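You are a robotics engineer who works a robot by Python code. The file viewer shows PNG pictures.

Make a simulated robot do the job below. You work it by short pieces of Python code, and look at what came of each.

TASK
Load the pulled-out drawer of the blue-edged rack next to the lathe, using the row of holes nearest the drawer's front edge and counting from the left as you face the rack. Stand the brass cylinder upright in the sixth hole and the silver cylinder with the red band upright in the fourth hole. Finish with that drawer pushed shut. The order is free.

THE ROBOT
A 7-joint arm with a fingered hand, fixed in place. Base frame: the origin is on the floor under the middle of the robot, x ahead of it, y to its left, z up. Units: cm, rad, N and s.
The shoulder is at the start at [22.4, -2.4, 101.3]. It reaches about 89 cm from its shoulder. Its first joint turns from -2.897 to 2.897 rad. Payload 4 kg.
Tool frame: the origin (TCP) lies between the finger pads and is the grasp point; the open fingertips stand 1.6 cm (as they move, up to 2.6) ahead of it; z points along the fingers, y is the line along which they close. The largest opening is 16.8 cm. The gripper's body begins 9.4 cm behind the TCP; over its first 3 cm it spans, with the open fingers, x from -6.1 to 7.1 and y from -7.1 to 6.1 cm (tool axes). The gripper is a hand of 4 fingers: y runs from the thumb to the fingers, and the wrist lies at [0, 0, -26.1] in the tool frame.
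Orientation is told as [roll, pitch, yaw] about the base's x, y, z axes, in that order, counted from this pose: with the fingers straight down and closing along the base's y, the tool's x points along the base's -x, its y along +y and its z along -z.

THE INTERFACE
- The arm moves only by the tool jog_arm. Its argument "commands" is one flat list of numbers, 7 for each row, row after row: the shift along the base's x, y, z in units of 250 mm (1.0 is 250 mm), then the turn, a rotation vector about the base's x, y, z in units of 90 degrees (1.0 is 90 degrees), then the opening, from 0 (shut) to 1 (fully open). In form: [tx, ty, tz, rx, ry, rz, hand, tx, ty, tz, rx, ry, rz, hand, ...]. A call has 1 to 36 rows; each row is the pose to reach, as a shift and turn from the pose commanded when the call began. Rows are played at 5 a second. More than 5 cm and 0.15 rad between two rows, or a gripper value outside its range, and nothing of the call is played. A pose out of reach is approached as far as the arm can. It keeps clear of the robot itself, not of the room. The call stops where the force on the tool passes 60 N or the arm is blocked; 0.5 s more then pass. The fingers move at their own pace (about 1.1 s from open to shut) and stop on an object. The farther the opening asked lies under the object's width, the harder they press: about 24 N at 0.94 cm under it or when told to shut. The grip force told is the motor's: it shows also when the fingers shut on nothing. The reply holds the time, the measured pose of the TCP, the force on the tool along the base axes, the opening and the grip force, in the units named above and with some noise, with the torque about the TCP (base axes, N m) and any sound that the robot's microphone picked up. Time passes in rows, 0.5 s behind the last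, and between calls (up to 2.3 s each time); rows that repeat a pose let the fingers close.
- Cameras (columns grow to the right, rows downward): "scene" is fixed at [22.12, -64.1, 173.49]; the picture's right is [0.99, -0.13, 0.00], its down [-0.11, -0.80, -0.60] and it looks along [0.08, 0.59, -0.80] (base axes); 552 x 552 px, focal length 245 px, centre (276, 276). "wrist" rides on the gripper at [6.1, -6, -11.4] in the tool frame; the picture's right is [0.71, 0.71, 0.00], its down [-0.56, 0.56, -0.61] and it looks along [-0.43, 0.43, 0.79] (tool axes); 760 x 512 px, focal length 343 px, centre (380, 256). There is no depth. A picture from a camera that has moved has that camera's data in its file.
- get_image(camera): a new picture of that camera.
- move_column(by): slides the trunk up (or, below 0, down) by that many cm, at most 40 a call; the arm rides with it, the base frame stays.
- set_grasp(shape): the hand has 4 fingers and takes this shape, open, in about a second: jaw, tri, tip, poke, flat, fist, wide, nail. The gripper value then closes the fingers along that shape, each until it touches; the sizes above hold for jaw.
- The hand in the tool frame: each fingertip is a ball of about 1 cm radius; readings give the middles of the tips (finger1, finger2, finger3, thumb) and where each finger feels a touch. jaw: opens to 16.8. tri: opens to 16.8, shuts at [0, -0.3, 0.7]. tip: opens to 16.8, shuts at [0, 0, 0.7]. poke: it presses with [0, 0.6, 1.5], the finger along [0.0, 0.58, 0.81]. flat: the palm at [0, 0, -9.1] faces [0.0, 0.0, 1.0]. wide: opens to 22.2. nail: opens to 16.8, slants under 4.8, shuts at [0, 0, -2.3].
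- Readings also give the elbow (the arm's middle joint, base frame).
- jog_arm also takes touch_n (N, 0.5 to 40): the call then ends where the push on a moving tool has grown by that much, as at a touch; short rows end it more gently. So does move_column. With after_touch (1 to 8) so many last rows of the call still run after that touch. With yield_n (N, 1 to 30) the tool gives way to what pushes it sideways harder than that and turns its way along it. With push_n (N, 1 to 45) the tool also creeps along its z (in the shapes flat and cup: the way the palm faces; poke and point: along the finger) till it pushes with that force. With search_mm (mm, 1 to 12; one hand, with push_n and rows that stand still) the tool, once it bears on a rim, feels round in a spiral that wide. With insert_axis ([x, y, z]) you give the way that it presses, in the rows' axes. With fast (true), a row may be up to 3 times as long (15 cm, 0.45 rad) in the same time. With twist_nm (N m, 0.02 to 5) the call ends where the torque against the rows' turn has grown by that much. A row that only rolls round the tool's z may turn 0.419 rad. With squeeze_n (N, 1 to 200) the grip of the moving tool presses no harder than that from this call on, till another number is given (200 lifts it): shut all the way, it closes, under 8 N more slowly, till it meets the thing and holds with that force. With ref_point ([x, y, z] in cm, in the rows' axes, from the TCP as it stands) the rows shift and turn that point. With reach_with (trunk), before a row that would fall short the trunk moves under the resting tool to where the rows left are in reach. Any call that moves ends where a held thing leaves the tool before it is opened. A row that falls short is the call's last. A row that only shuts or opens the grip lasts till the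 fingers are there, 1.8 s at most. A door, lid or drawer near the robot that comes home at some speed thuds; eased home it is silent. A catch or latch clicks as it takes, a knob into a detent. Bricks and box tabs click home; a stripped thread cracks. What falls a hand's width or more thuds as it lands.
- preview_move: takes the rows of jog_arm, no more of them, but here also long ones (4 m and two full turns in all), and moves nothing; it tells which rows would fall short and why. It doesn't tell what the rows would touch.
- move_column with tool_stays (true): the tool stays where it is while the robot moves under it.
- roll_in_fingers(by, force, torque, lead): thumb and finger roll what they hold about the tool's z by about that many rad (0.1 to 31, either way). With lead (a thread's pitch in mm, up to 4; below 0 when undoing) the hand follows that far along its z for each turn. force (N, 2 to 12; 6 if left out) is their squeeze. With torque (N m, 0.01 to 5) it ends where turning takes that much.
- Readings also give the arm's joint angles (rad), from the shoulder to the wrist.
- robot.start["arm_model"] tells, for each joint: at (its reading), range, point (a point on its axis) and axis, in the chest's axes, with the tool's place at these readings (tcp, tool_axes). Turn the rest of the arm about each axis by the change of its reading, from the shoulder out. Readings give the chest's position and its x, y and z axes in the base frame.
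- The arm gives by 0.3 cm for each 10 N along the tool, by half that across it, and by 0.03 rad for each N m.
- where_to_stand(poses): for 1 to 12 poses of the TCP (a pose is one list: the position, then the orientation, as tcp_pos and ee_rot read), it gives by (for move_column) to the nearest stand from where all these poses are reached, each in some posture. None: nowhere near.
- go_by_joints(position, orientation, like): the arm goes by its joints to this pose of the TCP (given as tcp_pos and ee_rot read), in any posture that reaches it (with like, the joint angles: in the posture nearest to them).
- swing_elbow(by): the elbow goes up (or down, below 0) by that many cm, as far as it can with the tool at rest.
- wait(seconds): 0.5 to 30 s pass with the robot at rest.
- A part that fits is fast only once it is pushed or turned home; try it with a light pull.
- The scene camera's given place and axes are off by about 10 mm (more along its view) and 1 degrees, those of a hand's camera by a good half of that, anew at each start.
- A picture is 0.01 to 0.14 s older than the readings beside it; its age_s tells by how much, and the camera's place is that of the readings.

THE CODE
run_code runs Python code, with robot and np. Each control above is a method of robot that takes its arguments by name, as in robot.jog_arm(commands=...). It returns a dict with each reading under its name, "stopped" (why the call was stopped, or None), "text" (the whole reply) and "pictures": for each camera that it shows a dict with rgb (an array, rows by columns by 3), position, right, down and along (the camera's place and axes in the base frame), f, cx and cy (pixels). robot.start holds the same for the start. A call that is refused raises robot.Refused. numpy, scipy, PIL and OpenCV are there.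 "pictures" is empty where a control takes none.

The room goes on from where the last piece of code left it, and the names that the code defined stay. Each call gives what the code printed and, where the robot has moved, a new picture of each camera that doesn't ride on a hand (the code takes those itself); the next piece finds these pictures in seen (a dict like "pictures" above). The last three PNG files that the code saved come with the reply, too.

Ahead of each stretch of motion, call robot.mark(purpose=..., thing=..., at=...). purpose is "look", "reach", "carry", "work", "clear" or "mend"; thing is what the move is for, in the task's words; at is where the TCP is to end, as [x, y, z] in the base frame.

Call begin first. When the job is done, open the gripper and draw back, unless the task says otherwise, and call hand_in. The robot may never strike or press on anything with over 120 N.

Request:
begin()

```text
The code runs in /workdir/runs/start0.
time_s: 0.0
tcp_pos: [45.67, -2.71, 124.9]
ee_rot: [-0.001, -0.001, 0.0]
contact_force: [-0.1, -0.6, 0.3]
torque: [-0.01, -0.01, 0.02]
gripper_width: 16.8
grip_force: 0.0
shape: jaw
fingertips: [[9.38, 0.03, 0.7], [-0.02, 9.33, 0.67], [-9.33, -0.07, 0.64], [0.0, -9.3, 0.72]]
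joint angles: [0.143, -0.126, -0.187, 1.328, 0.0, 2.0, -1.587]
elbow: [20.99, -2.38, 135.61]
trunk travel left (down, up): [-57.7, 1.3]
chest position: [0.09, 0.02, 109.28]
chest axes: [[1.0, -0.0004, 0.0], [0.0004, 1.0, 0.0], [0.0, 0.0, 1.0]]
at 0 s; pictures: scene
```

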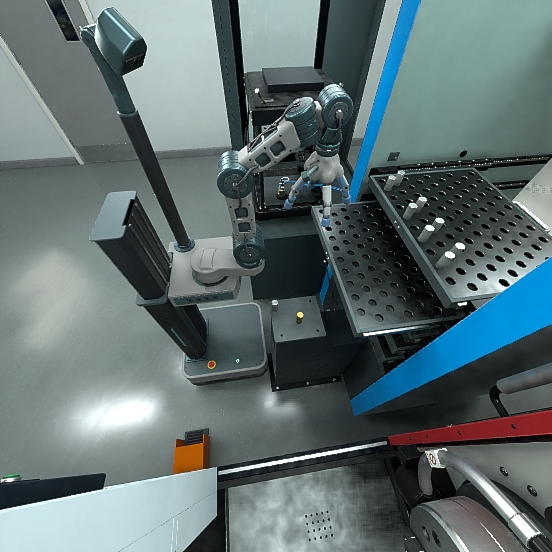

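```python
import pprint
from PIL import Image
s=robot.start
for k,v in s.items():
    if k!='pictures': print(k, v)
for k,p in s['pictures'].items():
    print(k,{a:b for a,b in p.items() if a!='rgb'})
p=s['pictures']['scene']
im=Image.fromarray(p['rgb'])
im.crop((250,140,552,420)).resize((1208,1120),Image.LANCZOS).save('a.png')
w=robot.get_image(camera='wrist')
print(w.keys())
for k,p in w['pictures'].items():
    print(k,{a:b for a,b in p.items() if a!='rgb'})
    Image.fromarray(p['rgb']).resize((1520,1024),Image.LANCZOS).save('b.png')
```

```text
stopped None
text time_s: 0.0
tcp_pos: [45.67, -2.71, 124.9]
ee_rot: [-0.001, -0.001, 0.0]
contact_force: [-0.1, -0.6, 0.3]
torque: [-0.01, -0.01, 0.02]
gripper_width: 16.8
grip_force: 0.0
shape: jaw
fingertips: [[9.38, 0.03, 0.7], [-0.02, 9.33, 0.67], [-9.33, -0.07, 0.64], [0.0, -9.3, 0.72]]
joint angles: [0.143, -0.126, -0.187, 1.328, 0.0, 2.0, -1.587]
elbow: [20.99, -2.38, 135.61]
trunk travel left (down, up): [-57.7, 1.3]
chest position: [0.09, 0.02, 109.28]
chest axes: [[1.0, -0.0004, 0.0], [0.0004, 1.0, 0.0], [0.0, 0.0, 1.0]]
time_s 0.0
tcp_pos [45.67, -2.71, 124.9]
ee_rot [-0.001, -0.001, 0.0]
contact_force [-0.1, -0.6, 0.3]
torque [-0.01, -0.01, 0.02]
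gripper_width 16.8
grip_force 0.0
shape jaw
fingertips [[9.38, 0.03, 0.7], [-0.02, 9.33, 0.67], [-9.33, -0.07, 0.64], [0.0, -9.3, 0.72]]
joint angles [0.143, -0.126, -0.187, 1.328, 0.0, 2.0, -1.587]
elbow [20.99, -2.38, 135.61]
trunk travel left (down, up) [-57.7, 1.3]
chest position [0.09, 0.02, 109.28]
chest axes [[1.0, -0.0004, 0.0], [0.0004, 1.0, 0.0], [0.0, 0.0, 1.0]]
arm_model {'at': [0.14329, -0.12654, -0.18727, 1.32854, 0.0, 2.00015, -1.5872], 'range': [[-2.86234, 2.86234], [-2.35619, 2.35619], [-1.46608, 2.05949], [0.03491, 2.56563], [-1.46608, 1.46608], [-2.00713, 2.00713], [-3.00197, 3.00197]], 'point': [[6.0, 0.0, -15.97], [22.43, -2.38, -7.97], [22.43, -2.38, 0.01], [21.08, -2.35, 26.44], [38.81, -2.65, 38.52], [45.62, -2.77, 41.64], [45.62, -2.77, 34.64]], 'axis': [[0.0, 0.0, -1.0], [0.0, 0.0, -1.0], [0.0168, 0.9999, 0.0], [0.0168, 0.9999, 0.0], [0.4163, -0.0069, -0.9092], [0.0168, 0.9999, 0.0001], [0.0001, 0.0001, -1.0]], 'slides': [False, False, False, False, False, False, False], 'tcp': [45.62, -2.77, 15.56], 'tool_axes': [[-1.0, 0.0004, -0.0001], [0.0004, 1.0, 0.0001], [0.0001, 0.0001, -1.0]]}
scene {'position': array([ 22.12, -64.1 , 173.49]), 'right': array([ 0.9913, -0.1316,  0.    ]), 'down': array([-0.1055, -0.795 , -0.5973]), 'along': array([ 0.0786,  0.5921, -0.802 ]), 'f': 244.8, 'cx': 276.0, 'cy': 276.0, 'age_s': 0.022}
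wrist {'position': array([ 39.55,  -8.88, 136.25]), 'right': array([-0.7064,  0.7079, -0.001 ]), 'down': array([0.5581, 0.5577, 0.6144]), 'along': array([ 0.4355,  0.4335, -0.7889]), 'f': 342.9, 'cx': 380.0, 'cy': 256.0, 'age_s': 0.037}
dict_keys(['stopped', 'text', 'taken', 'pictures'])
wrist {'position': array([ 39.55,  -8.88, 136.25]), 'right': array([-0.7064,  0.7079, -0.001 ]), 'down': array([0.5581, 0.5577, 0.6144]), 'along': array([ 0.4355,  0.4335, -0.7889]), 'f': 342.9, 'cx': 380.0, 'cy': 256.0, 'age_s': 0.037}
at 0 s; pictures: a.png, b.png
```

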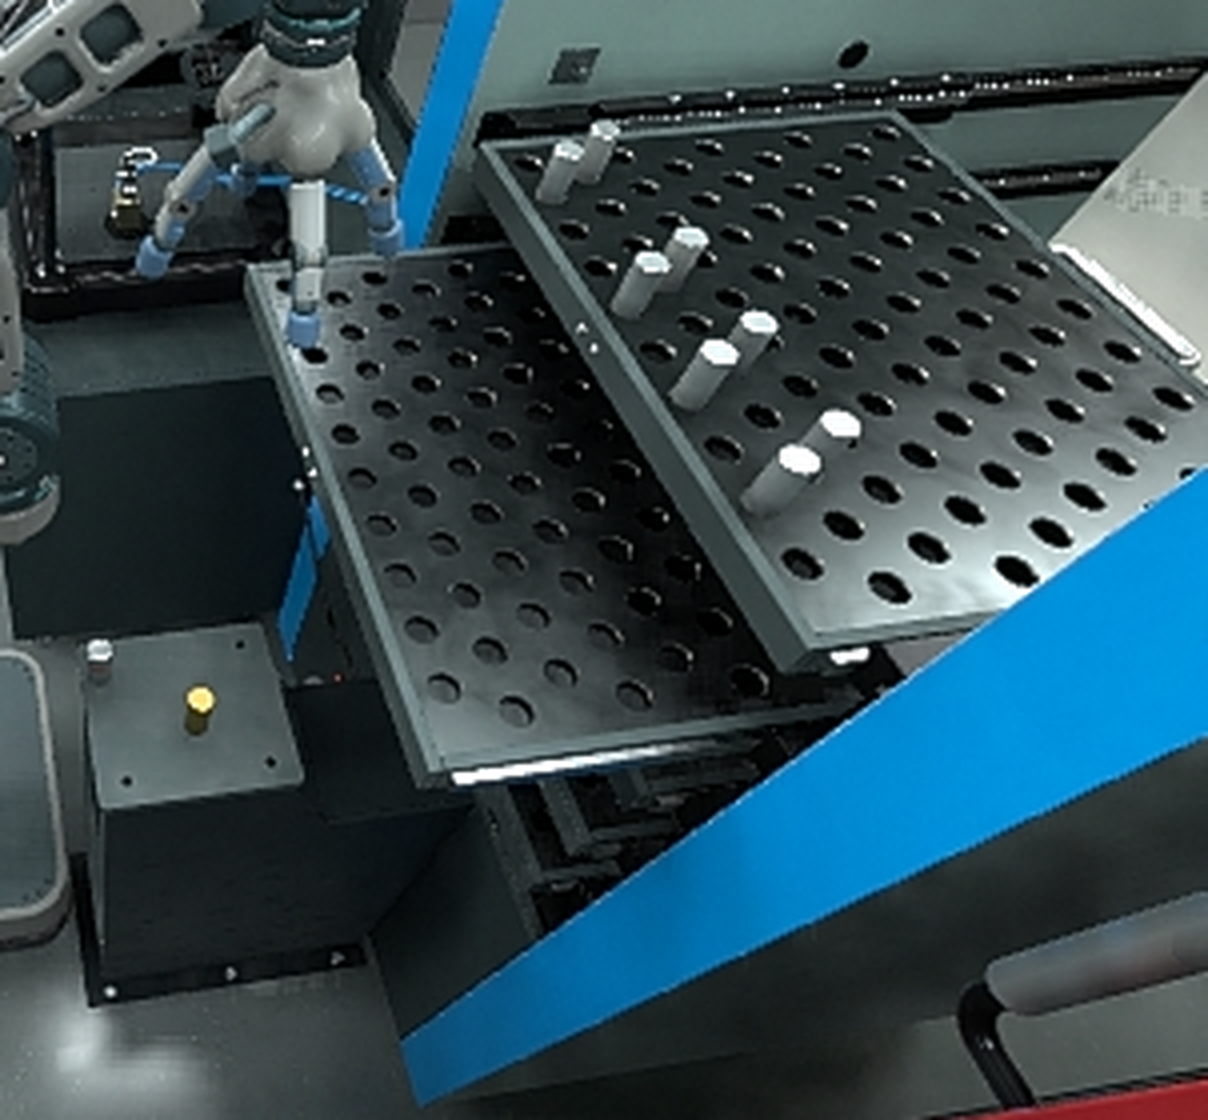

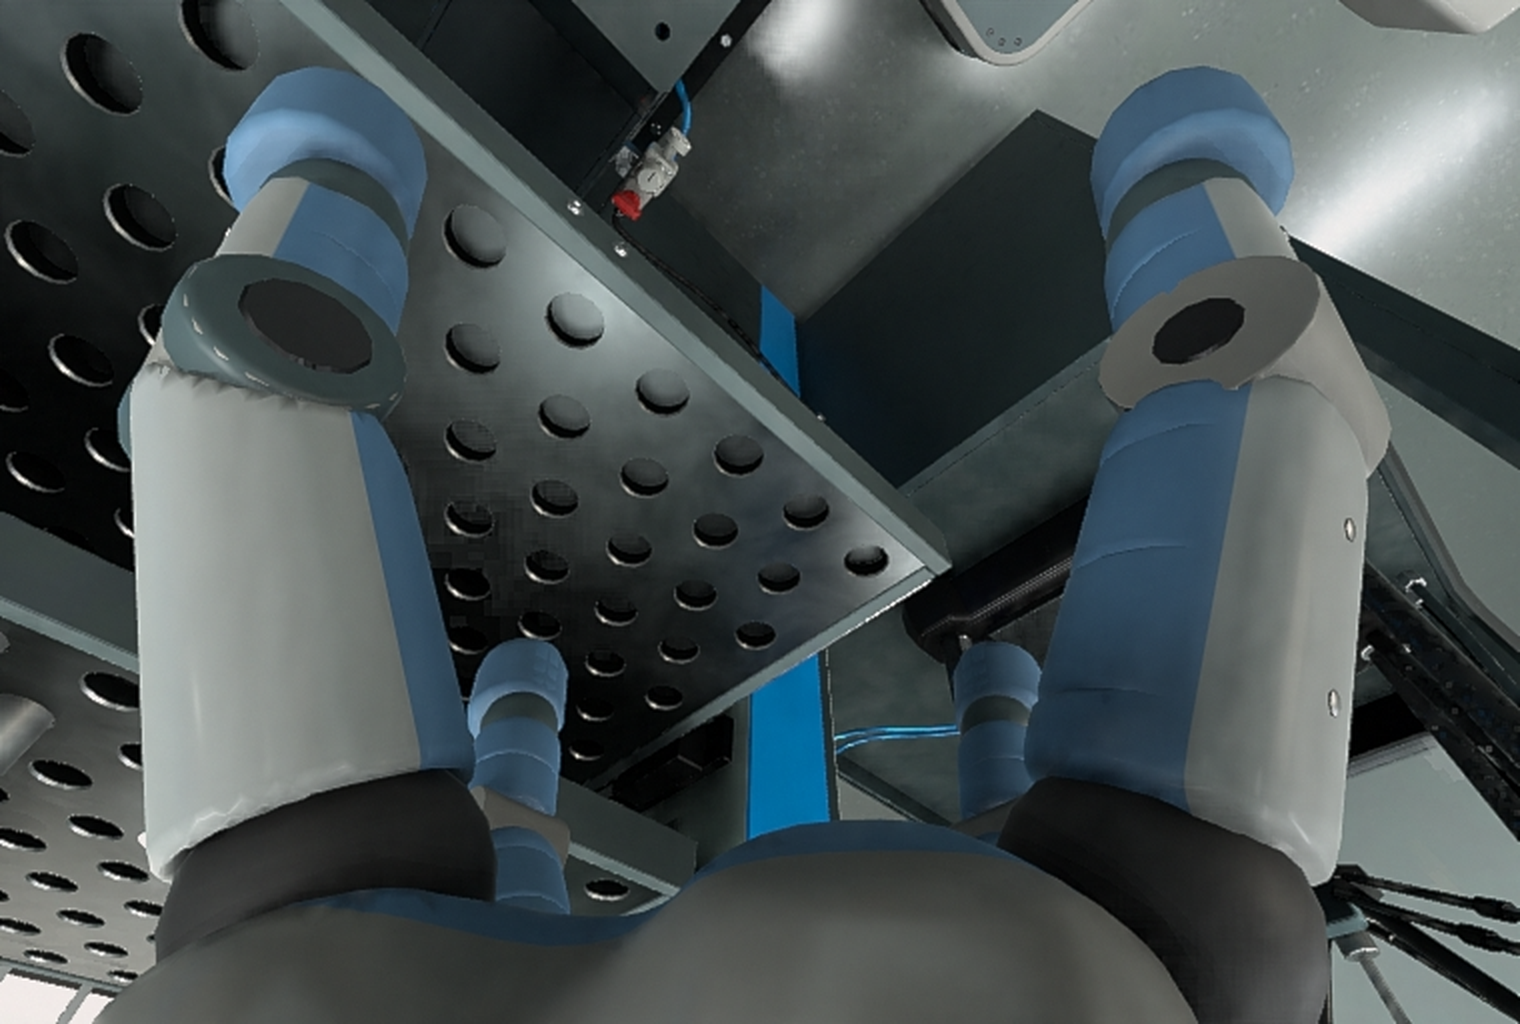

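```python
import cv2
from scipy.spatial.transform import Rotation as Rot
def grab(cam,n=6):
    ps=[robot.get_image(camera=cam)['pictures'][cam] for _ in range(n)]
    p=dict(ps[0]); p['rgb']=np.mean([q['rgb'].astype(float) for q in ps],0).round().astype(np.uint8)
    for k in ['position','right','down','along']: p[k]=np.mean([q[k] for q in ps],0)
    return p
def ray(p,u,v):
    d=p['along']+p['right']*(u-p['cx'])/p['f']+p['down']*(v-p['cy'])/p['f']
    return p['position'],d/np.linalg.norm(d)
def onz(p,u,v,z):
    o,d=ray(p,u,v); return o+d*(z-o[2])/d[2]
def proj(p,X):
    r=np.array(X,float)-p['position']; z=r@p['along']
    return np.array([p['cx']+p['f']*(r@p['right'])/z,p['cy']+p['f']*(r@p['down'])/z])
def tri(*obs):
    A=np.zeros((3,3));b=np.zeros(3)
    for p,u,v in obs:
        o,d=ray(p,u,v);M=np.eye(3)-np.outer(d,d);A+=M;b+=M@o
    X=np.linalg.solve(A,b)
    return X,[np.round(proj(p,X)-[u,v],1) for p,u,v in obs]
def crop(p,box,k,name,gam=1.0):
    a=p['rgb'].astype(float)/255
    a=(a**gam*255).astype(np.uint8)
    im=Image.fromarray(a).crop(box); im.resize((im.width*k,im.height*k),Image.BICUBIC).save(name)
S0=grab('scene',8); W0=grab('wrist',6)
crop(S0,(255,280,345,400),10,'a.png',0.7)
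crop(S0,(300,190,420,350),8,'b.png',0.7)
sc=[(285,287),None,(313,355),(328,394),(345,434),(361,477),(380,524),(399,574)]
wr=[(866,559),(805,511),(738,454),(662,390),(575,319),(474,235),None,(218,25)]
for i,(a,b) in enumerate(zip(sc,wr)):
    if a and b: print(i+1,tri((S0,250+a[0]/4,140+a[1]/4),(W0,b[0]/2,b[1]/2)))
```

```text
1 (array([ 49.73771159,   8.3153715 , 113.71629735]), [array([ 1.7, -1. ]), array([ 4.8, -7. ])])
3 (array([ 51.36761121,   2.08472432, 110.49369751]), [array([ 1.7, -0.8]), array([ 4.6, -6.3])])
4 (array([ 51.92022555,  -1.98862198, 109.28557763]), [array([ 1.7, -0.8]), array([ 4.7, -6.3])])
5 (array([ 52.37309339,  -6.46014095, 108.52629179]), [array([ 1.6, -0.7]), array([ 4.5, -6.1])])
6 (array([ 52.56742182, -11.24334335, 108.0526428 ]), [array([ 1.7, -0.7]), array([ 4.8, -6.6])])
8 (array([ 53.0600294 , -21.19384044, 107.13785092]), [array([ 1.8, -0.7]), array([ 5.1, -7.5])])
at 0 s; pictures: a.png, b.png
```

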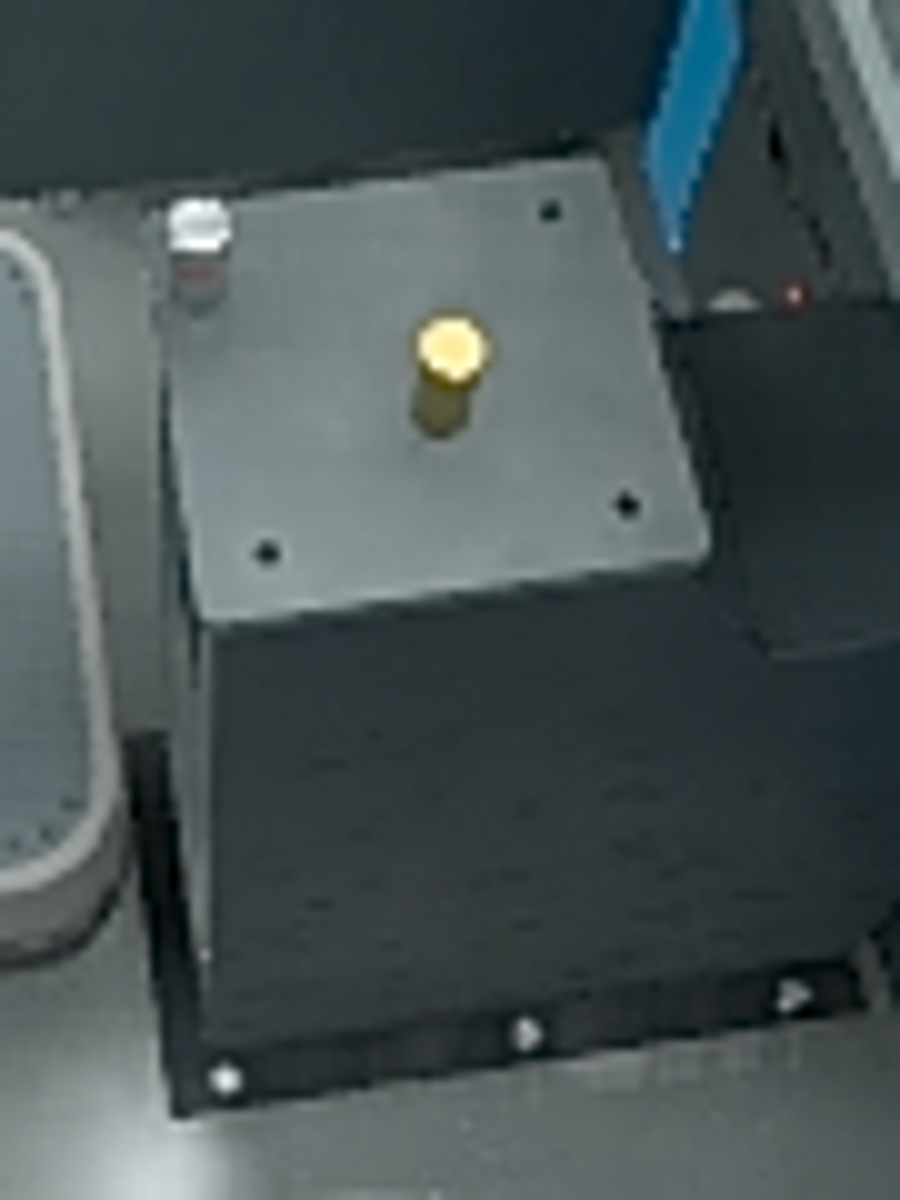

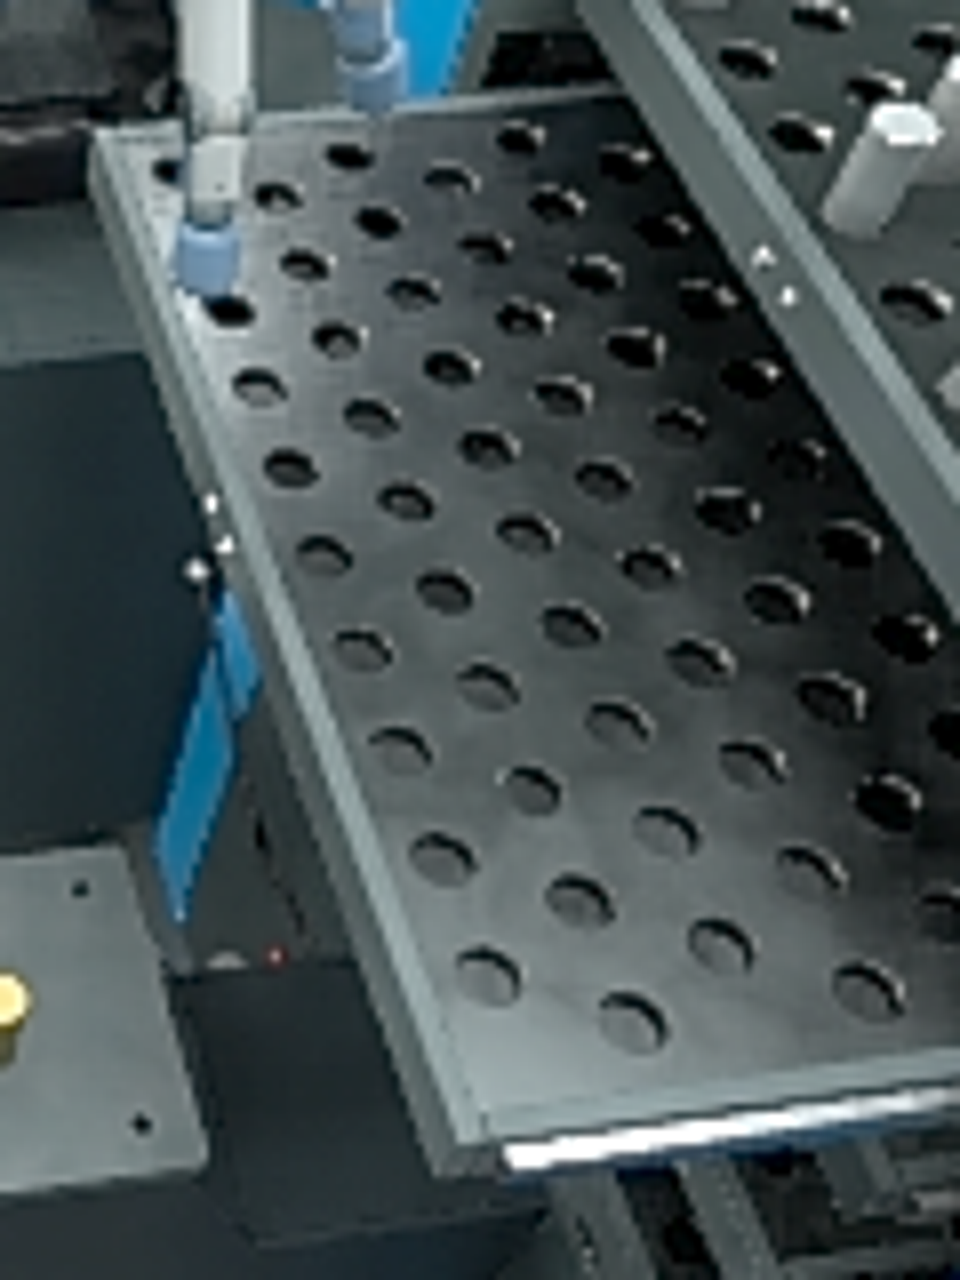

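```python
sc=[(170,171),None,(229,311),(259,387),(291,467),(324,554),(361,650),(400,749),(442,857),(488,976)]
sc=[None if a is None else (300+a[0]/8-.5,190+a[1]/8-.5) for a in sc]
for z in (95,100,105,110):
    print('z',z)
    for i,a in enumerate(sc):
        b=wr[i] if i<len(wr) else None
        print(i+1, None if a is None else onz(S0,*a,z).round(1)[:2], None if b is None else onz(W0,b[0]/2-.5,b[1]/2-.5,z).round(1)[:2])
crop(S0,(270,120,390,250),8,'b.png',0.8)
```

```text
z 95
1 [57.3 31. ] [59.7 23.1]
2 None [59.8 16. ]
3 [57.6 18.2] [59.7  8.8]
4 [57.7 11.8] [59.6  1.7]
5 [57.8  5.6] [59.7 -5.3]
6 [57.8 -0.7] [ 59.6 -12.4]
7 [57.8 -7.2] None
8 [ 57.9 -13.4] [ 59.7 -26.5]
9 [ 57.9 -19.6] None
10 [ 57.9 -26. ] None
z 100
1 [55. 25.] [57.2 19.2]
2 None [57.4 13. ]
3 [55.4 12.9] [57.3  6.7]
4 [55.4  7. ] [57.2  0.4]
5 [55.5  1.2] [57.2 -5.7]
6 [55.5 -4.7] [ 57.2 -12. ]
7 [ 55.5 -10.8] None
8 [ 55.6 -16.6] [ 57.2 -24.4]
9 [ 55.6 -22.5] None
10 [ 55.7 -28.4] None
z 105
1 [52.8 18.9] [54.8 15.3]
2 None [54.9 10. ]
3 [53.1  7.7] [54.8  4.6]
4 [53.2  2.2] [54.8 -0.8]
5 [53.2 -3.3] [54.8 -6.2]
6 [53.2 -8.8] [ 54.8 -11.6]
7 [ 53.3 -14.4] None
8 [ 53.3 -19.8] [ 54.8 -22.2]
9 [ 53.3 -25.3] None
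10 [ 53.4 -30.9] None
z 110
1 [50.5 12.9] [52.4 11.5]
2 None [52.4  7. ]
3 [50.8  2.4] [52.4  2.4]
4 [50.9 -2.7] [52.3 -2.1]
5 [51.  -7.7] [52.3 -6.6]
6 [ 51.  -12.8] [ 52.3 -11.1]
7 [ 51.  -18.1] None
8 [ 51.  -23.1] [ 52.4 -20.1]
9 [ 51.1 -28.1] None
10 [ 51.1 -33.3] None
at 0 s; pictures: b.png
```

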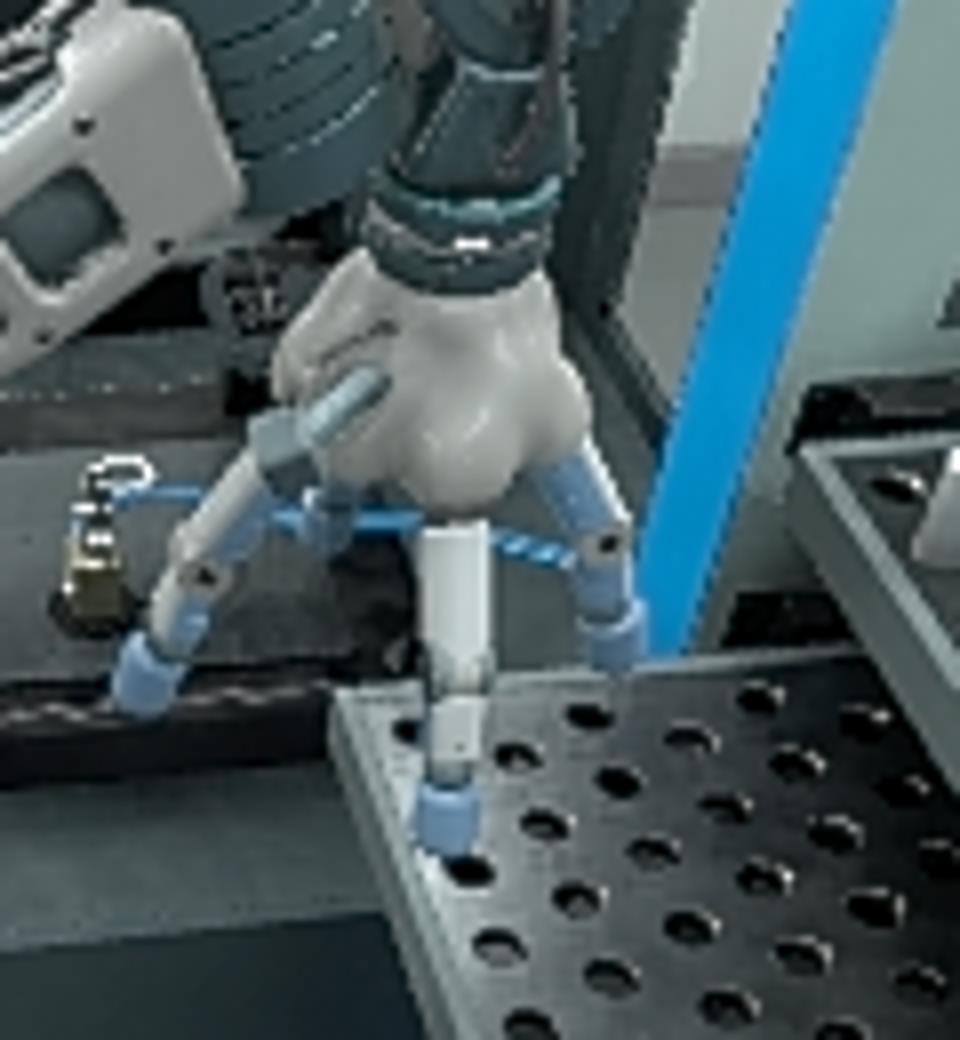

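```python
def Rtool(rpy): return Rot.from_euler('xyz',rpy).as_matrix()@np.diag([-1,1,-1.])
R0=Rtool(s['ee_rot']);T0=np.array(s['tcp_pos'])
for f in s['fingertips']:
    X=T0+R0@np.array(f); print(X.round(1),((proj(S0,X)+.5-[270,120])*8).round(), ((proj(W0,X)+.5)*2).round())
print('stand hole',tri((S0,255+55-.5,280+21-.5),(W0,331-.5,15.5-.5)))
print('floor corner',onz(S0,272,391,0))
for z in (50,55,60,65,70,75):
    print(z,[onz(S0,255+u/10-.5,280+v/10-.5,z).round(1)[:2] for u,v in [(205,625),(712,555),(600,155),(155,212),(550,210),(440,415),(200,295)]], onz(W0,331,15.5,z).round(1))
crop(W0,(250,0,560,200),5,'b.png',0.7)
```

```text
[ 36.3  -2.7 124.2] [204. 721.] [1187.  146.]
[ 45.7   6.6 124.2] [383. 563.] [1002.  683.]
[ 55.   -2.8 124.3] [665. 682.] [521. 683.]
[ 45.7 -12.  124.2] [499. 860.] [347. 149.]
stand hole (array([ 44.98412235, -11.39564952,  81.43142706]), [array([ 2.5, -0. ]), array([ 6.6, -5.8])])
floor corner [ 24.17788826 -28.7187867    0.        ]
50 [array([ 28. , -15.6]), array([ 55.3, -15.3]), array([55.1, 10.1]), array([28.4,  9.7]), array([51.3,  6.8]), array([42.5, -5.3]), array([30.3,  3.9])] [ 49.8 -13.   50. ]
55 [array([ 27.8, -17.6]), array([ 54. , -17.3]), array([53.7,  7.1]), array([28.1,  6.7]), array([50.1,  3.9]), array([41.7, -7.7]), array([29.9,  1.1])] [ 49.2 -12.8  55. ]
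60 [array([ 27.6, -19.5]), array([ 52.6, -19.3]), array([52.4,  4.1]), array([27.9,  3.7]), array([48.9,  1. ]), array([ 40.8, -10.1]), array([29.6, -1.6])] [ 48.6 -12.6  60. ]
65 [array([ 27.3, -21.5]), array([ 51.3, -21.2]), array([51.1,  1.1]), array([27.6,  0.7]), array([47.8, -1.8]), array([ 40. , -12.5]), array([29.3, -4.4])] [ 48.  -12.3  65. ]
70 [array([ 27.1, -23.4]), array([ 50. , -23.2]), array([49.7, -1.9]), array([27.4, -2.3]), array([46.6, -4.7]), array([ 39.2, -14.9]), array([29. , -7.1])] [ 47.4 -12.1  70. ]
75 [array([ 26.8, -25.4]), array([ 48.6, -25.2]), array([48.4, -4.9]), array([27.1, -5.3]), array([45.4, -7.6]), array([ 38.4, -17.2]), array([28.6, -9.9])] [ 46.8 -11.8  75. ]
at 0 s; pictures: b.png
```

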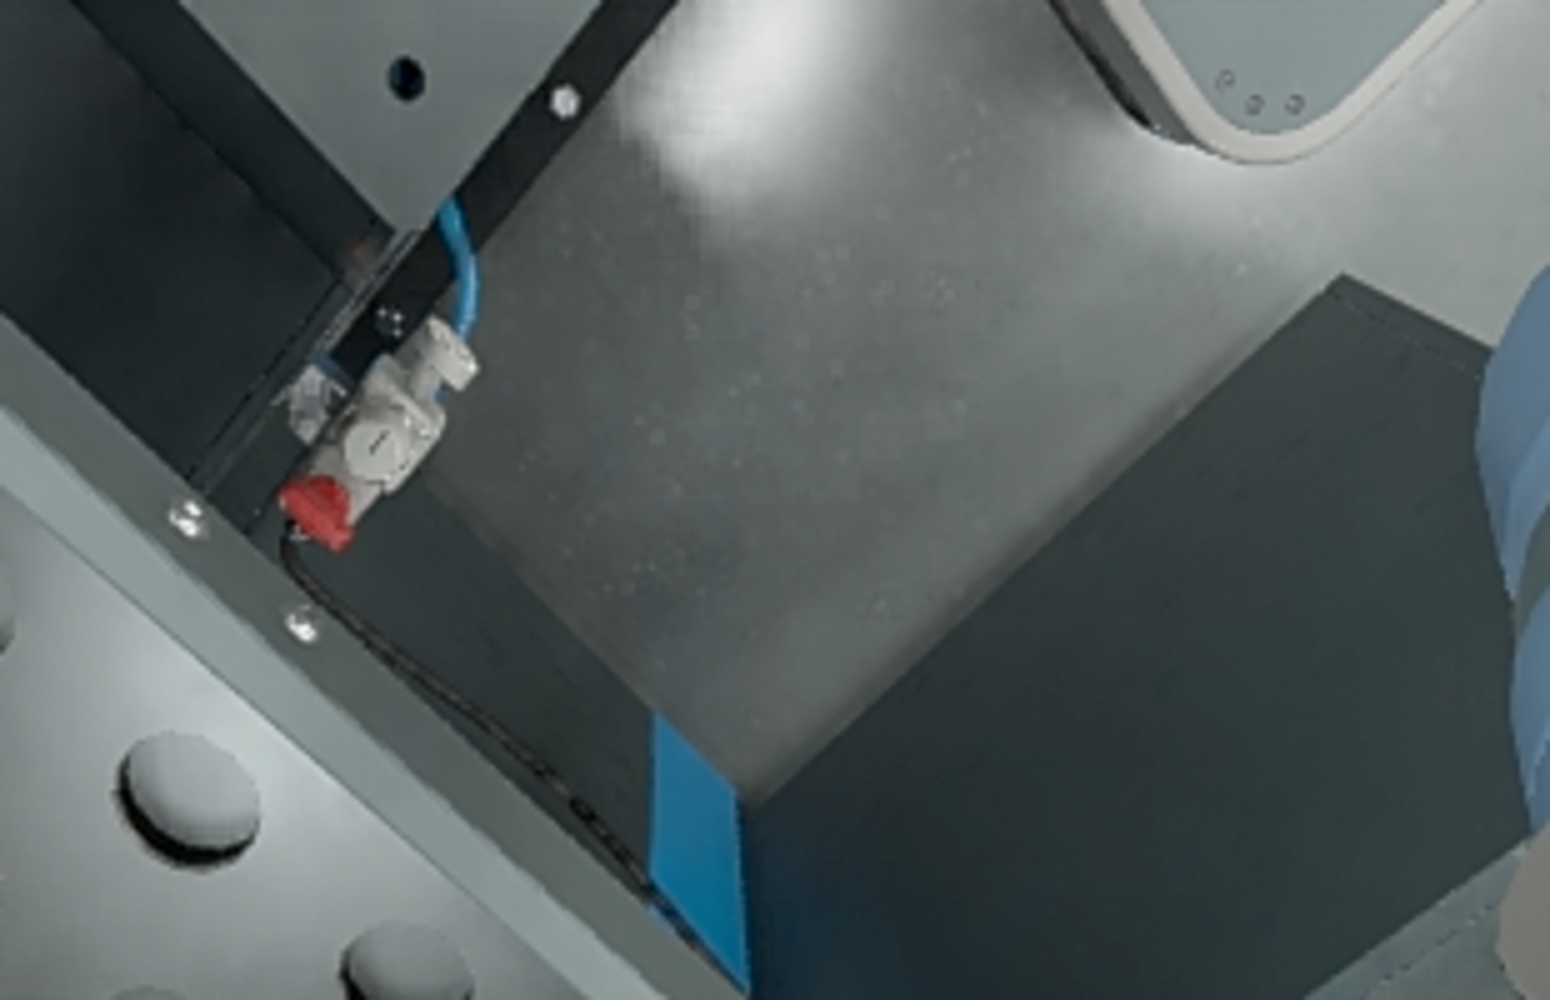

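```python
from scipy.optimize import least_squares
def adj(p,d,toolR=None):
    # d: 3 shift cm, 3 rot rad in camera axes
    C=np.array([p['right'],p['down'],p['along']]).T
    u,_,vt=np.linalg.svd(C);C=u@vt
    q=dict(p); q['position']=p['position']+C@d[:3]
    C2=C@Rot.from_rotvec(d[3:]).as_matrix()
    q['right'],q['down'],q['along']=C2.T
    return q
def hole(g,r,i):
    # g: x,y,z,yaw,pitch,rowpitch ; r row 0.., i 1..
    a=(i-1+0.5*(r%2))*g[4]; b=r*g[5]
    c,s_=np.cos(g[3]),np.sin(g[3])
    return np.array([g[0]+c*b+s_*a,g[1]+s_*b-c*a,g[2]])
obsS={}
for i,a in enumerate(sc):
    if a and i>0: obsS[(0,i+1)]=a
for r,l in {1:[(277,195),(306,264),(338,339),(371,417),(406,501),(445,591),(488,686),(532,789),(580,900),(632,1020)],
            2:[(350,156),(379,221),(414,291),(451,367),(489,447),(528,532),(572,625),(618,722),(666,830),(720,944)],
            3:[(450,178),(484,246),(523,317),(562,395),(604,479),(650,566),(699,660),(752,763),(808,870),(868,989)]}.items():
    for i,a in enumerate(l): obsS[(r,i+1)]=(300+a[0]/8-.5,190+a[1]/8-.5)
obsW={}
for r,l in {0:wr,1:[(778,576),(715,529),(644,476),(564,415),(473,347),None,None,(102,73)],
            2:[(755,634),(695,594),(629,549),(554,497),(470,440),None,None,(141,217)],
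            3:[(678,650),(616,611),(546,567),(470,518)]}.items():
    for i,a in enumerate(l):
        if a: obsW[(r,i+1)]=(a[0]/2-.5,a[1]/2-.5)
tipsS=[(143,686),(328,527),(612,645),(447,826)]
tipsS=[(270+a/8-.5,120+b/8-.5) for a,b in tipsS]
tips0=[T0+R0@np.array(f) for f in [[9.35,0,.7],[0,9.35,.7],[-9.35,0,.7],[0,-9.35,.7]]]
def res(x):
    S=adj(S0,x[:6]);W=adj(W0,x[6:12]);g=x[12:18]
    r=[x[:3]/1.0,x[3:6]/0.017,x[6:9]/0.5,x[9:12]/0.009]
    for k,a in obsS.items(): r.append((proj(S,hole(g,*k))-a)/0.4)
    for k,a in obsW.items(): r.append((proj(W,hole(g,*k))-a)/0.8)
    for X,a in zip(tips0,tipsS): r.append((proj(S,X)-a)/0.7)
    r.append((proj(S,x[18:21])-[309.5,300.5])/0.4); r.append((proj(W,x[18:21])-[330.8,15.2])/0.8)
    return np.concatenate(r)
x0=np.r_[np.zeros(12),55.5,16.7,103.2,0,5.67,4,45,-11,75]
o=least_squares(res,x0); x=o.x
print(x.round(3),o.cost)
print(np.sqrt(np.diag(np.linalg.inv(o.jac.T@o.jac))).round(3))
S=adj(S0,x[:6]);W=adj(W0,x[6:12]);g=x[12:18]
for k,a in obsW.items(): print(k,(proj(W,hole(g,*k))-a).round(1),end=' ')
print()
zs=x[20]
for n,(u,v) in dict(c1=(205,625),c2=(712,555),c3=(600,155),c4=(155,212),brassfoot=(440,413),silverfoot=(200,292)).items():
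    print(n,onz(S,255+u/10-.5,280+v/10-.5,zs).round(1))
print('floor',onz(S,272,391,0))
```

```text
[ 1.20700e+00 -1.30000e-02  5.03000e-01 -1.50000e-02  1.10000e-02
  9.00000e-03  2.79000e-01  1.90000e-01 -1.85000e-01  1.00000e-03
 -6.00000e-03 -2.00000e-03  5.46050e+01  1.51260e+01  1.05494e+02
  0.00000e+00  5.32000e+00  4.75100e+00  4.64560e+01 -1.18060e+01
  7.84540e+01] 10.015039875817251
[0.529 0.382 0.725 0.004 0.006 0.006 0.273 0.231 0.449 0.004 0.005 0.006
 0.328 0.681 0.599 0.007 0.071 0.066 0.344 0.424 1.038]
(0, 1) [ 0. -0.] (0, 2) [ 0.5 -0.8] (0, 3) [ 0.2 -0.2] (0, 4) [0.  0.3] (0, 5) [-0.1 -0.2] (0, 6) [0.1 0.3] (0, 8) [0.6 0. ] (1, 1) [0.4 0.3] (1, 2) [0.1 0.1] (1, 3) [-0.   0.1] (1, 4) [-0.3  0.6] (1, 5) [-0.5  0.5] (1, 8) [ 0.1 -0.2] (2, 1) [0.3 0.2] (2, 2) [ 0.2 -0.2] (2, 3) [-0.2 -0.4] (2, 4) [-0.   0.3] (2, 5) [-0.   0.3] (2, 8) [-0.4 -0.2] (3, 1) [ 0.2 -0.5] (3, 2) [-0.2 -0.6] (3, 3) [-0.  -0.3] (3, 4) [-0.8 -0. ] 
c1 [ 28.5 -28.5  78.5]
c2 [ 49.4 -28.5  78.5]
c3 [49.3 -9.3 78.5]
c4 [29.1 -9.4 78.5]
brassfoot [ 39.7 -20.8  78.5]
silverfoot [ 30.5 -13.6  78.5]
floor [ 26.20087454 -31.38525915   0.        ]
at 0 s; pictures: none, as the robot has not moved
```

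```python
def s4(u,v): return (250+u/4-.5,140+v/4-.5)
up=[(528,162),None,(572,230),(600,266),None,(658,349),None,(722,448),None,(802,563)]
for z in (115,118,120,122,125):
    print(z,[onz(S,*s4(*a),z).round(1)[:2] for a in up if a], 'corners',onz(S,*s4(479,143),z+.5).round(1),onz(S,*s4(812,640),z+.5).round(1))
print('lower corners',onz(S,*s4(246,267),106).round(1),onz(S,*s4(430,770),106).round(1),onz(W,472,285,106).round(1))
for n,(u,v),f in [('brass',(452,348),(39.7,-20.8)),('silver',(200,226),(30.5,-13.6))]:
    print(n,[(z,onz(S,255+u/10-.5,280+v/10-.5,z).round(1)[:2]) for z in (84,85,86,87)])
print('hole dia',np.linalg.norm(onz(W,546/2,319/2,105.5)-onz(W,604/2,319/2,105.5)))
for P in ([39.7,-20.8,83],[30.5,-13.6,83],[54.6,-11.5,110],[54.6,-.8,110]):
    print(P,robot.where_to_stand(poses=[P+[0,0,0]])['text'])
def prev(pts):
    rows=[]
    for p in pts: rows+=list((np.array(p)-T0)/25)+[0,0,0,0.4]
    return robot.preview_move(commands=[float(v) for v in rows])['text']
print(prev([[40,-18,112],[39.7,-20.8,95],[39.7,-20.8,83]]))
print(prev([[36,-14,112],[30.5,-13.6,95],[30.5,-13.6,83]]))
crop(S0,(305,235,350,300),16,'a.png',0.7)
crop(W0,(340,130,500,310),6,'b.png',0.7)
```

```text
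115 [array([79.5, 19.4]), array([79.3,  8.1]), array([79.6,  2.6]), array([79.7, -8.6]), array([ 79.3, -20. ]), array([ 79.4, -31.2])] corners [ 75.3  22.6 115.5] [ 76.1 -37.5 115.5]
118 [array([76.6, 15.1]), array([76.4,  4.4]), array([76.7, -0.8]), array([ 76.7, -11.4]), array([ 76.4, -22.2]), array([ 76.5, -32.9])] corners [ 72.6  18.1 118.5] [ 73.3 -38.9 118.5]
120 [array([74.7, 12.2]), array([74.4,  1.9]), array([74.7, -3.1]), array([ 74.8, -13.3]), array([ 74.5, -23.7]), array([ 74.6, -34. ])] corners [ 70.8  15.1 120.5] [ 71.5 -39.8 120.5]
122 [array([72.7,  9.3]), array([72.5, -0.6]), array([72.8, -5.4]), array([ 72.9, -15.2]), array([ 72.6, -25.3]), array([ 72.7, -35.1])] corners [ 69.   12.1 122.5] [ 69.6 -40.7 122.5]
125 [array([69.8,  5. ]), array([69.6, -4.3]), array([69.9, -8.8]), array([ 70. , -18.1]), array([ 69.7, -27.5]), array([ 69.8, -36.8])] corners [ 66.3   7.6 125.5] [ 66.9 -42.1 125.5]
lower corners [ 50.8  18.1 106. ] [ 51.  -39.3 106. ] [ 51.6  18.8 106. ]
brass [(84, array([ 39.8, -20.6])), (85, array([ 39.6, -21. ])), (86, array([ 39.4, -21.5])), (87, array([ 39.2, -22. ]))]
silver [(84, array([ 30.5, -13.5])), (85, array([ 30.4, -14.1])), (86, array([ 30.3, -14.7])), (87, array([ 30.3, -15.2]))]
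hole dia 2.7356265793537946
[39.7, -20.8, 83] by: 0.0
[30.5, -13.6, 83] by: -10.0
[54.6, -11.5, 110] by: 0.0
[54.6, -0.8, 110] by: 0.0
every row is in reach
fingertips at the last pose, as now bent (base frame): [[30.4, -20.8, 82.3], [39.7, -11.6, 82.3], [49.0, -20.9, 82.3], [39.6, -30.2, 82.3]]
every row is in reach
fingertips at the last pose, as now bent (base frame): [[21.2, -13.6, 82.3], [30.5, -4.4, 82.3], [39.8, -13.7, 82.3], [30.4, -23.0, 82.3]]
at 0 s; pictures: scene, a.png, b.png
```

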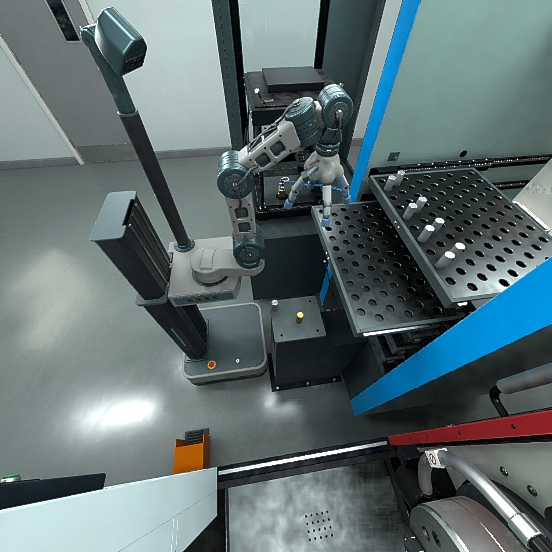

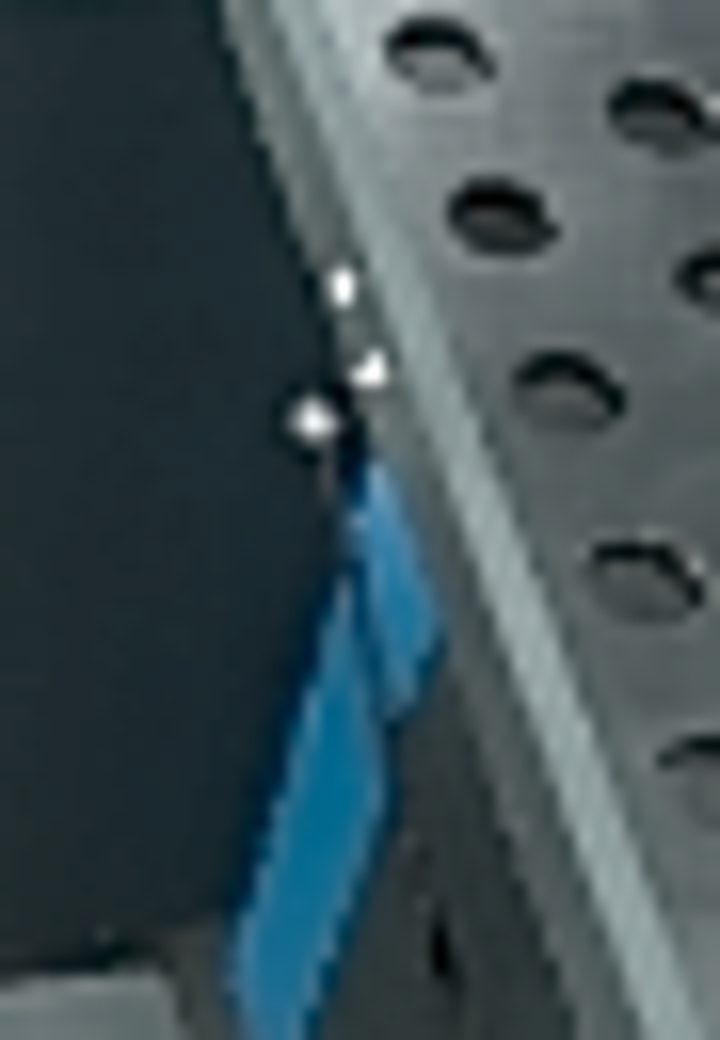

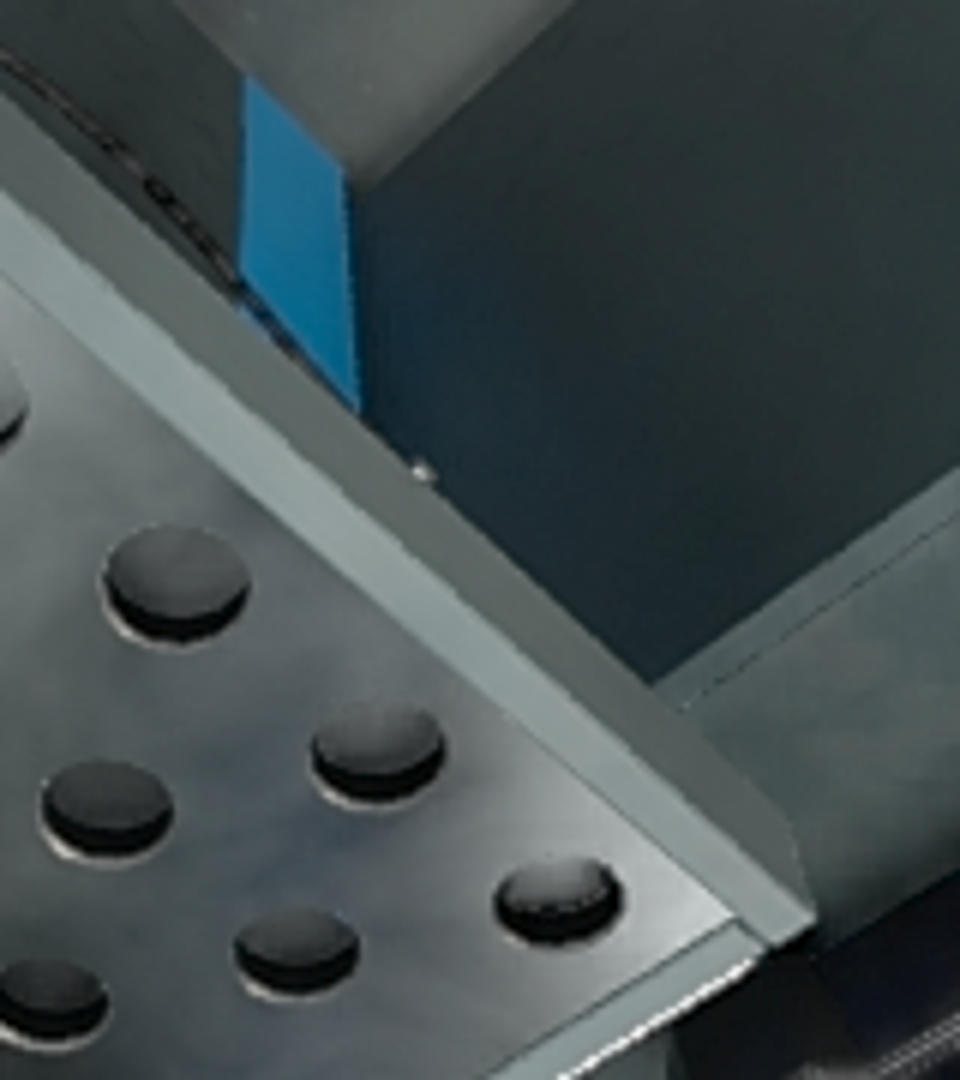

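```python
from scipy.interpolate import CubicSpline, PchipInterpolator
st={'P':T0.copy(),'R':Rot.from_euler('xyz',[0,0,0]),'g':1.0,'last':s}
def plan(way,vmax=4.0,g=None,R=None,gspan=(0,1),rspan=(0,1),nmin=3,n=None,smooth=2.0):
    pts=np.array([st['P']]+[np.array(w,float) for w in way])
    # polyline with rounded corners (Chaikin)
    for _ in range(5):
        if len(pts)<3: break
        q=[pts[0]]
        for i in range(len(pts)-1):
            a,b=pts[i],pts[i+1]
            if i>0: q.append(.75*a+.25*b)
            if i<len(pts)-2: q.append(.25*a+.75*b)
        q.append(pts[-1]); pts=np.array(q)
    L=np.r_[0,np.cumsum(np.linalg.norm(np.diff(pts,axis=0),axis=1))]
    rv=np.zeros(3) if R is None else (R*st['R'].inv()).as_rotvec()
    if n is None: n=max(nmin,int(np.ceil(L[-1]/vmax+smooth)),int(np.ceil(np.linalg.norm(rv)/(rspan[1]-rspan[0])/0.13+smooth)))
    k=np.arange(1,n+1); v=np.minimum(1,np.minimum(k,n+1-k)/(smooth+1)); u=np.cumsum(v)/v.sum()
    rows=[]
    for t in u:
        p=np.array([np.interp(t*L[-1],L,pts[:,j]) for j in range(3)])
        gg=st['g'] if g is None else st['g']+(g-st['g'])*np.clip((t-gspan[0])/(gspan[1]-gspan[0]),0,1)
        rows.append((p,rv*np.clip((t-rspan[0])/(rspan[1]-rspan[0]),0,1),gg))
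    return rows
def flat(rows):
    return [float(v) for p,r,g_ in rows for v in list((p-st['P'])/25)+list(np.array(r)/(np.pi/2))+[g_]]
def run(rows,**kw):
    r=robot.jog_arm(commands=flat(rows),**kw)
    print(r['text'])
    if r['stopped'] or 'push_n' in kw or 'yield_n' in kw:
        st['P']=np.array(r['tcp_pos']); st['R']=Rot.from_euler('xyz',r['ee_rot'])
    else:
        st['P']=rows[-1][0].copy(); st['R']=Rot.from_rotvec(rows[-1][1])*st['R']
    st['g']=rows[-1][2]; st['last']=r
    return r
rows=plan([[39.7,-17,116],[39.7,-20.8,104],[39.7,-20.8,92]],g=7.0/16.8,gspan=(0,.5))
for p,r,g_ in rows: print(p.round(1),round(g_,2))
print(robot.preview_move(commands=flat(rows))['text'])
robot.mark(purpose='reach',thing='brass cylinder',at=[39.7,-20.8,92])
r=run(rows)
W1=grab('wrist',5); r1=r
Image.fromarray(W1['rgb']).resize((1520,1024),Image.BICUBIC).save('b.png')
```

```text
[ 45.2  -3.7 124.3] 0.96
[ 44.4  -5.7 123. ] 0.89
[ 43.1  -8.8 121.1] 0.79
[ 41.9 -11.7 119.1] 0.68
[ 40.9 -14.5 116.8] 0.58
[ 40.1 -16.9 114. ] 0.47
[ 39.7 -18.7 110.7] 0.42
[ 39.7 -19.7 107.1] 0.42
[ 39.7 -20.4 103.3] 0.42
[ 39.7 -20.7  99.6] 0.42
[ 39.7 -20.8  95.8] 0.42
[ 39.7 -20.8  93.3] 0.42
[ 39.7 -20.8  92. ] 0.42
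every row is in reach
fingertips at the last pose, as now bent (base frame): [[30.4, -20.8, 91.3], [39.7, -11.6, 91.3], [49.0, -20.9, 91.3], [39.6, -30.2, 91.3]]
time_s: 3.0
tcp_pos: [39.7, -20.95, 92.03]
ee_rot: [0.001, 0.001, 0.0]
contact_force: [0.3, 0.2, -0.2]
torque: [-0.02, 0.0, -0.01]
gripper_width: 6.9
grip_force: 0.1
shape: jaw
fingertips: [[4.38, -0.07, 0.69], [0.0, 4.38, 0.74], [-4.45, 0.02, 0.63], [0.04, -4.39, 0.72]]
joint angles: [0.634, -0.133, -0.119, 2.471, -0.002, 0.792, -2.07]
elbow: [19.53, -10.24, 135.72]
joints allow a turn about the tool's z of: [5.411, -1.047]
trunk travel left (down, up): [-57.7, 1.3]
chest position: [0.11, 0.01, 109.28]
chest axes: [[1.0, 0.0, -0.0002], [0.0, 1.0, 0.0001], [0.0002, -0.0001, 1.0]]
at 3 s; pictures: scene, b.png
```

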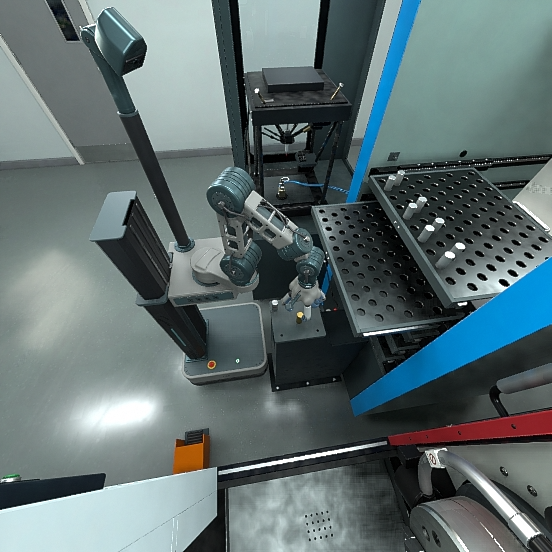

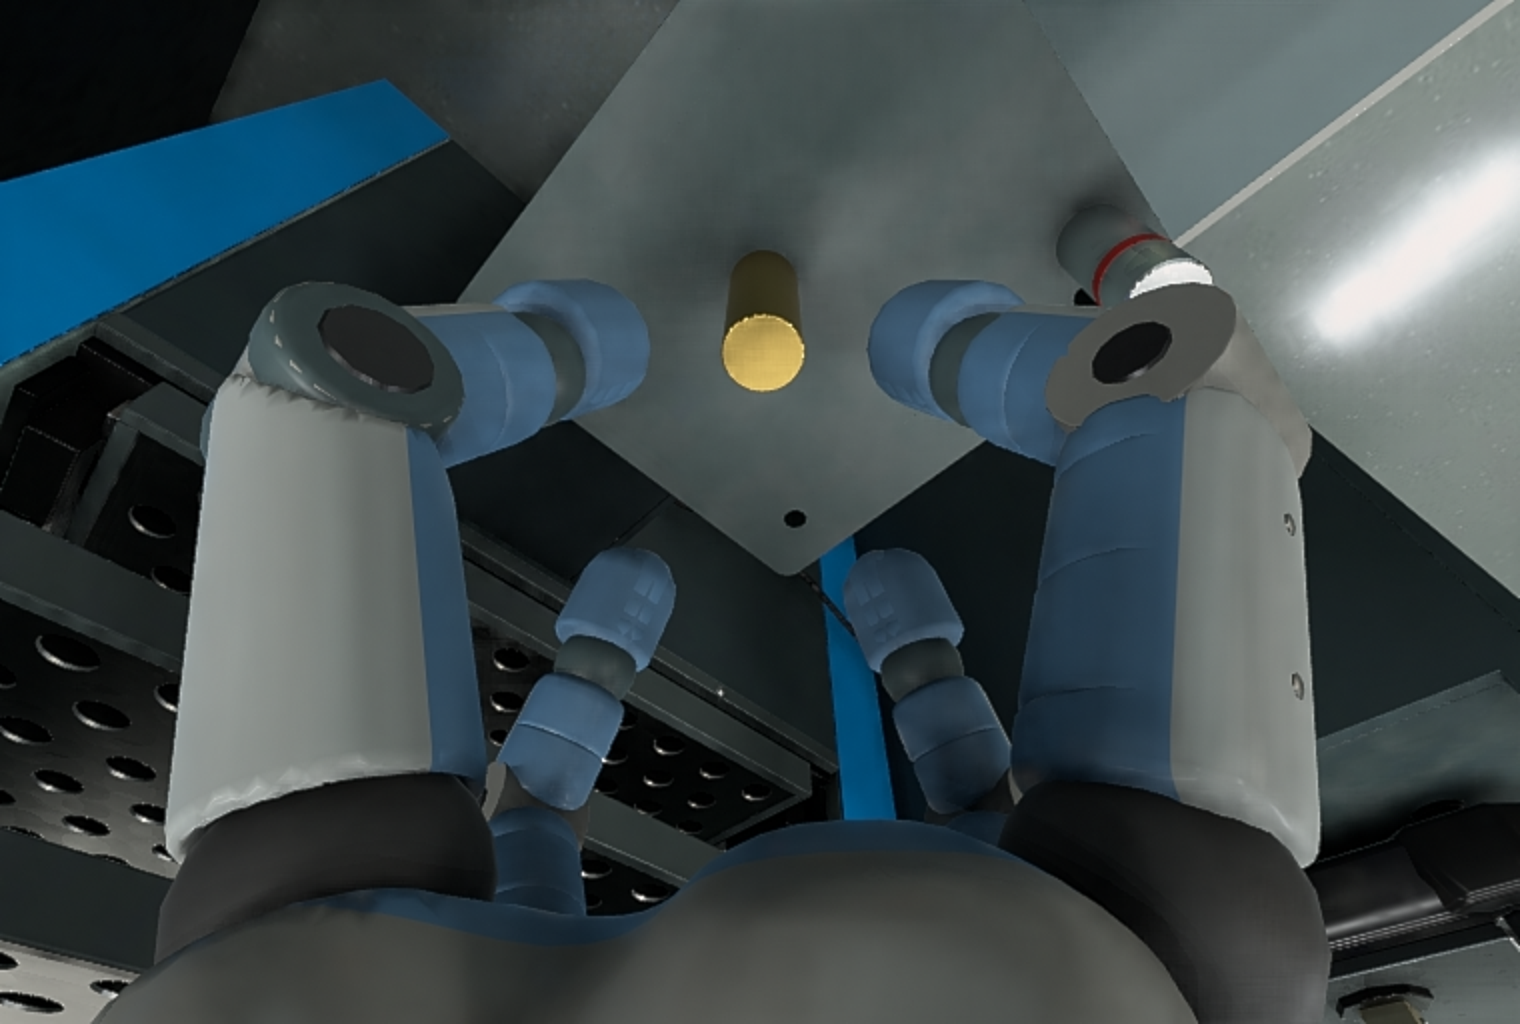

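```python
S1=grab('scene',8)
crop(W1,(340,110,420,210),10,'a.png',0.8)
crop(W1,(510,85,630,175),10,'b.png',0.8)
crop(S1,(260,270,340,350),12,'c.png',0.8)
print({k:W1[k] for k in ['position','right','down','along']})
```

```text
{'position': array([ 33.78, -27.15, 103.46]), 'right': array([-0.706 ,  0.7083,  0.0018]), 'down': array([0.5597, 0.5562, 0.6143]), 'along': array([ 0.4341,  0.4347, -0.7891])}
at 3 s; pictures: a.png, b.png, c.png
```

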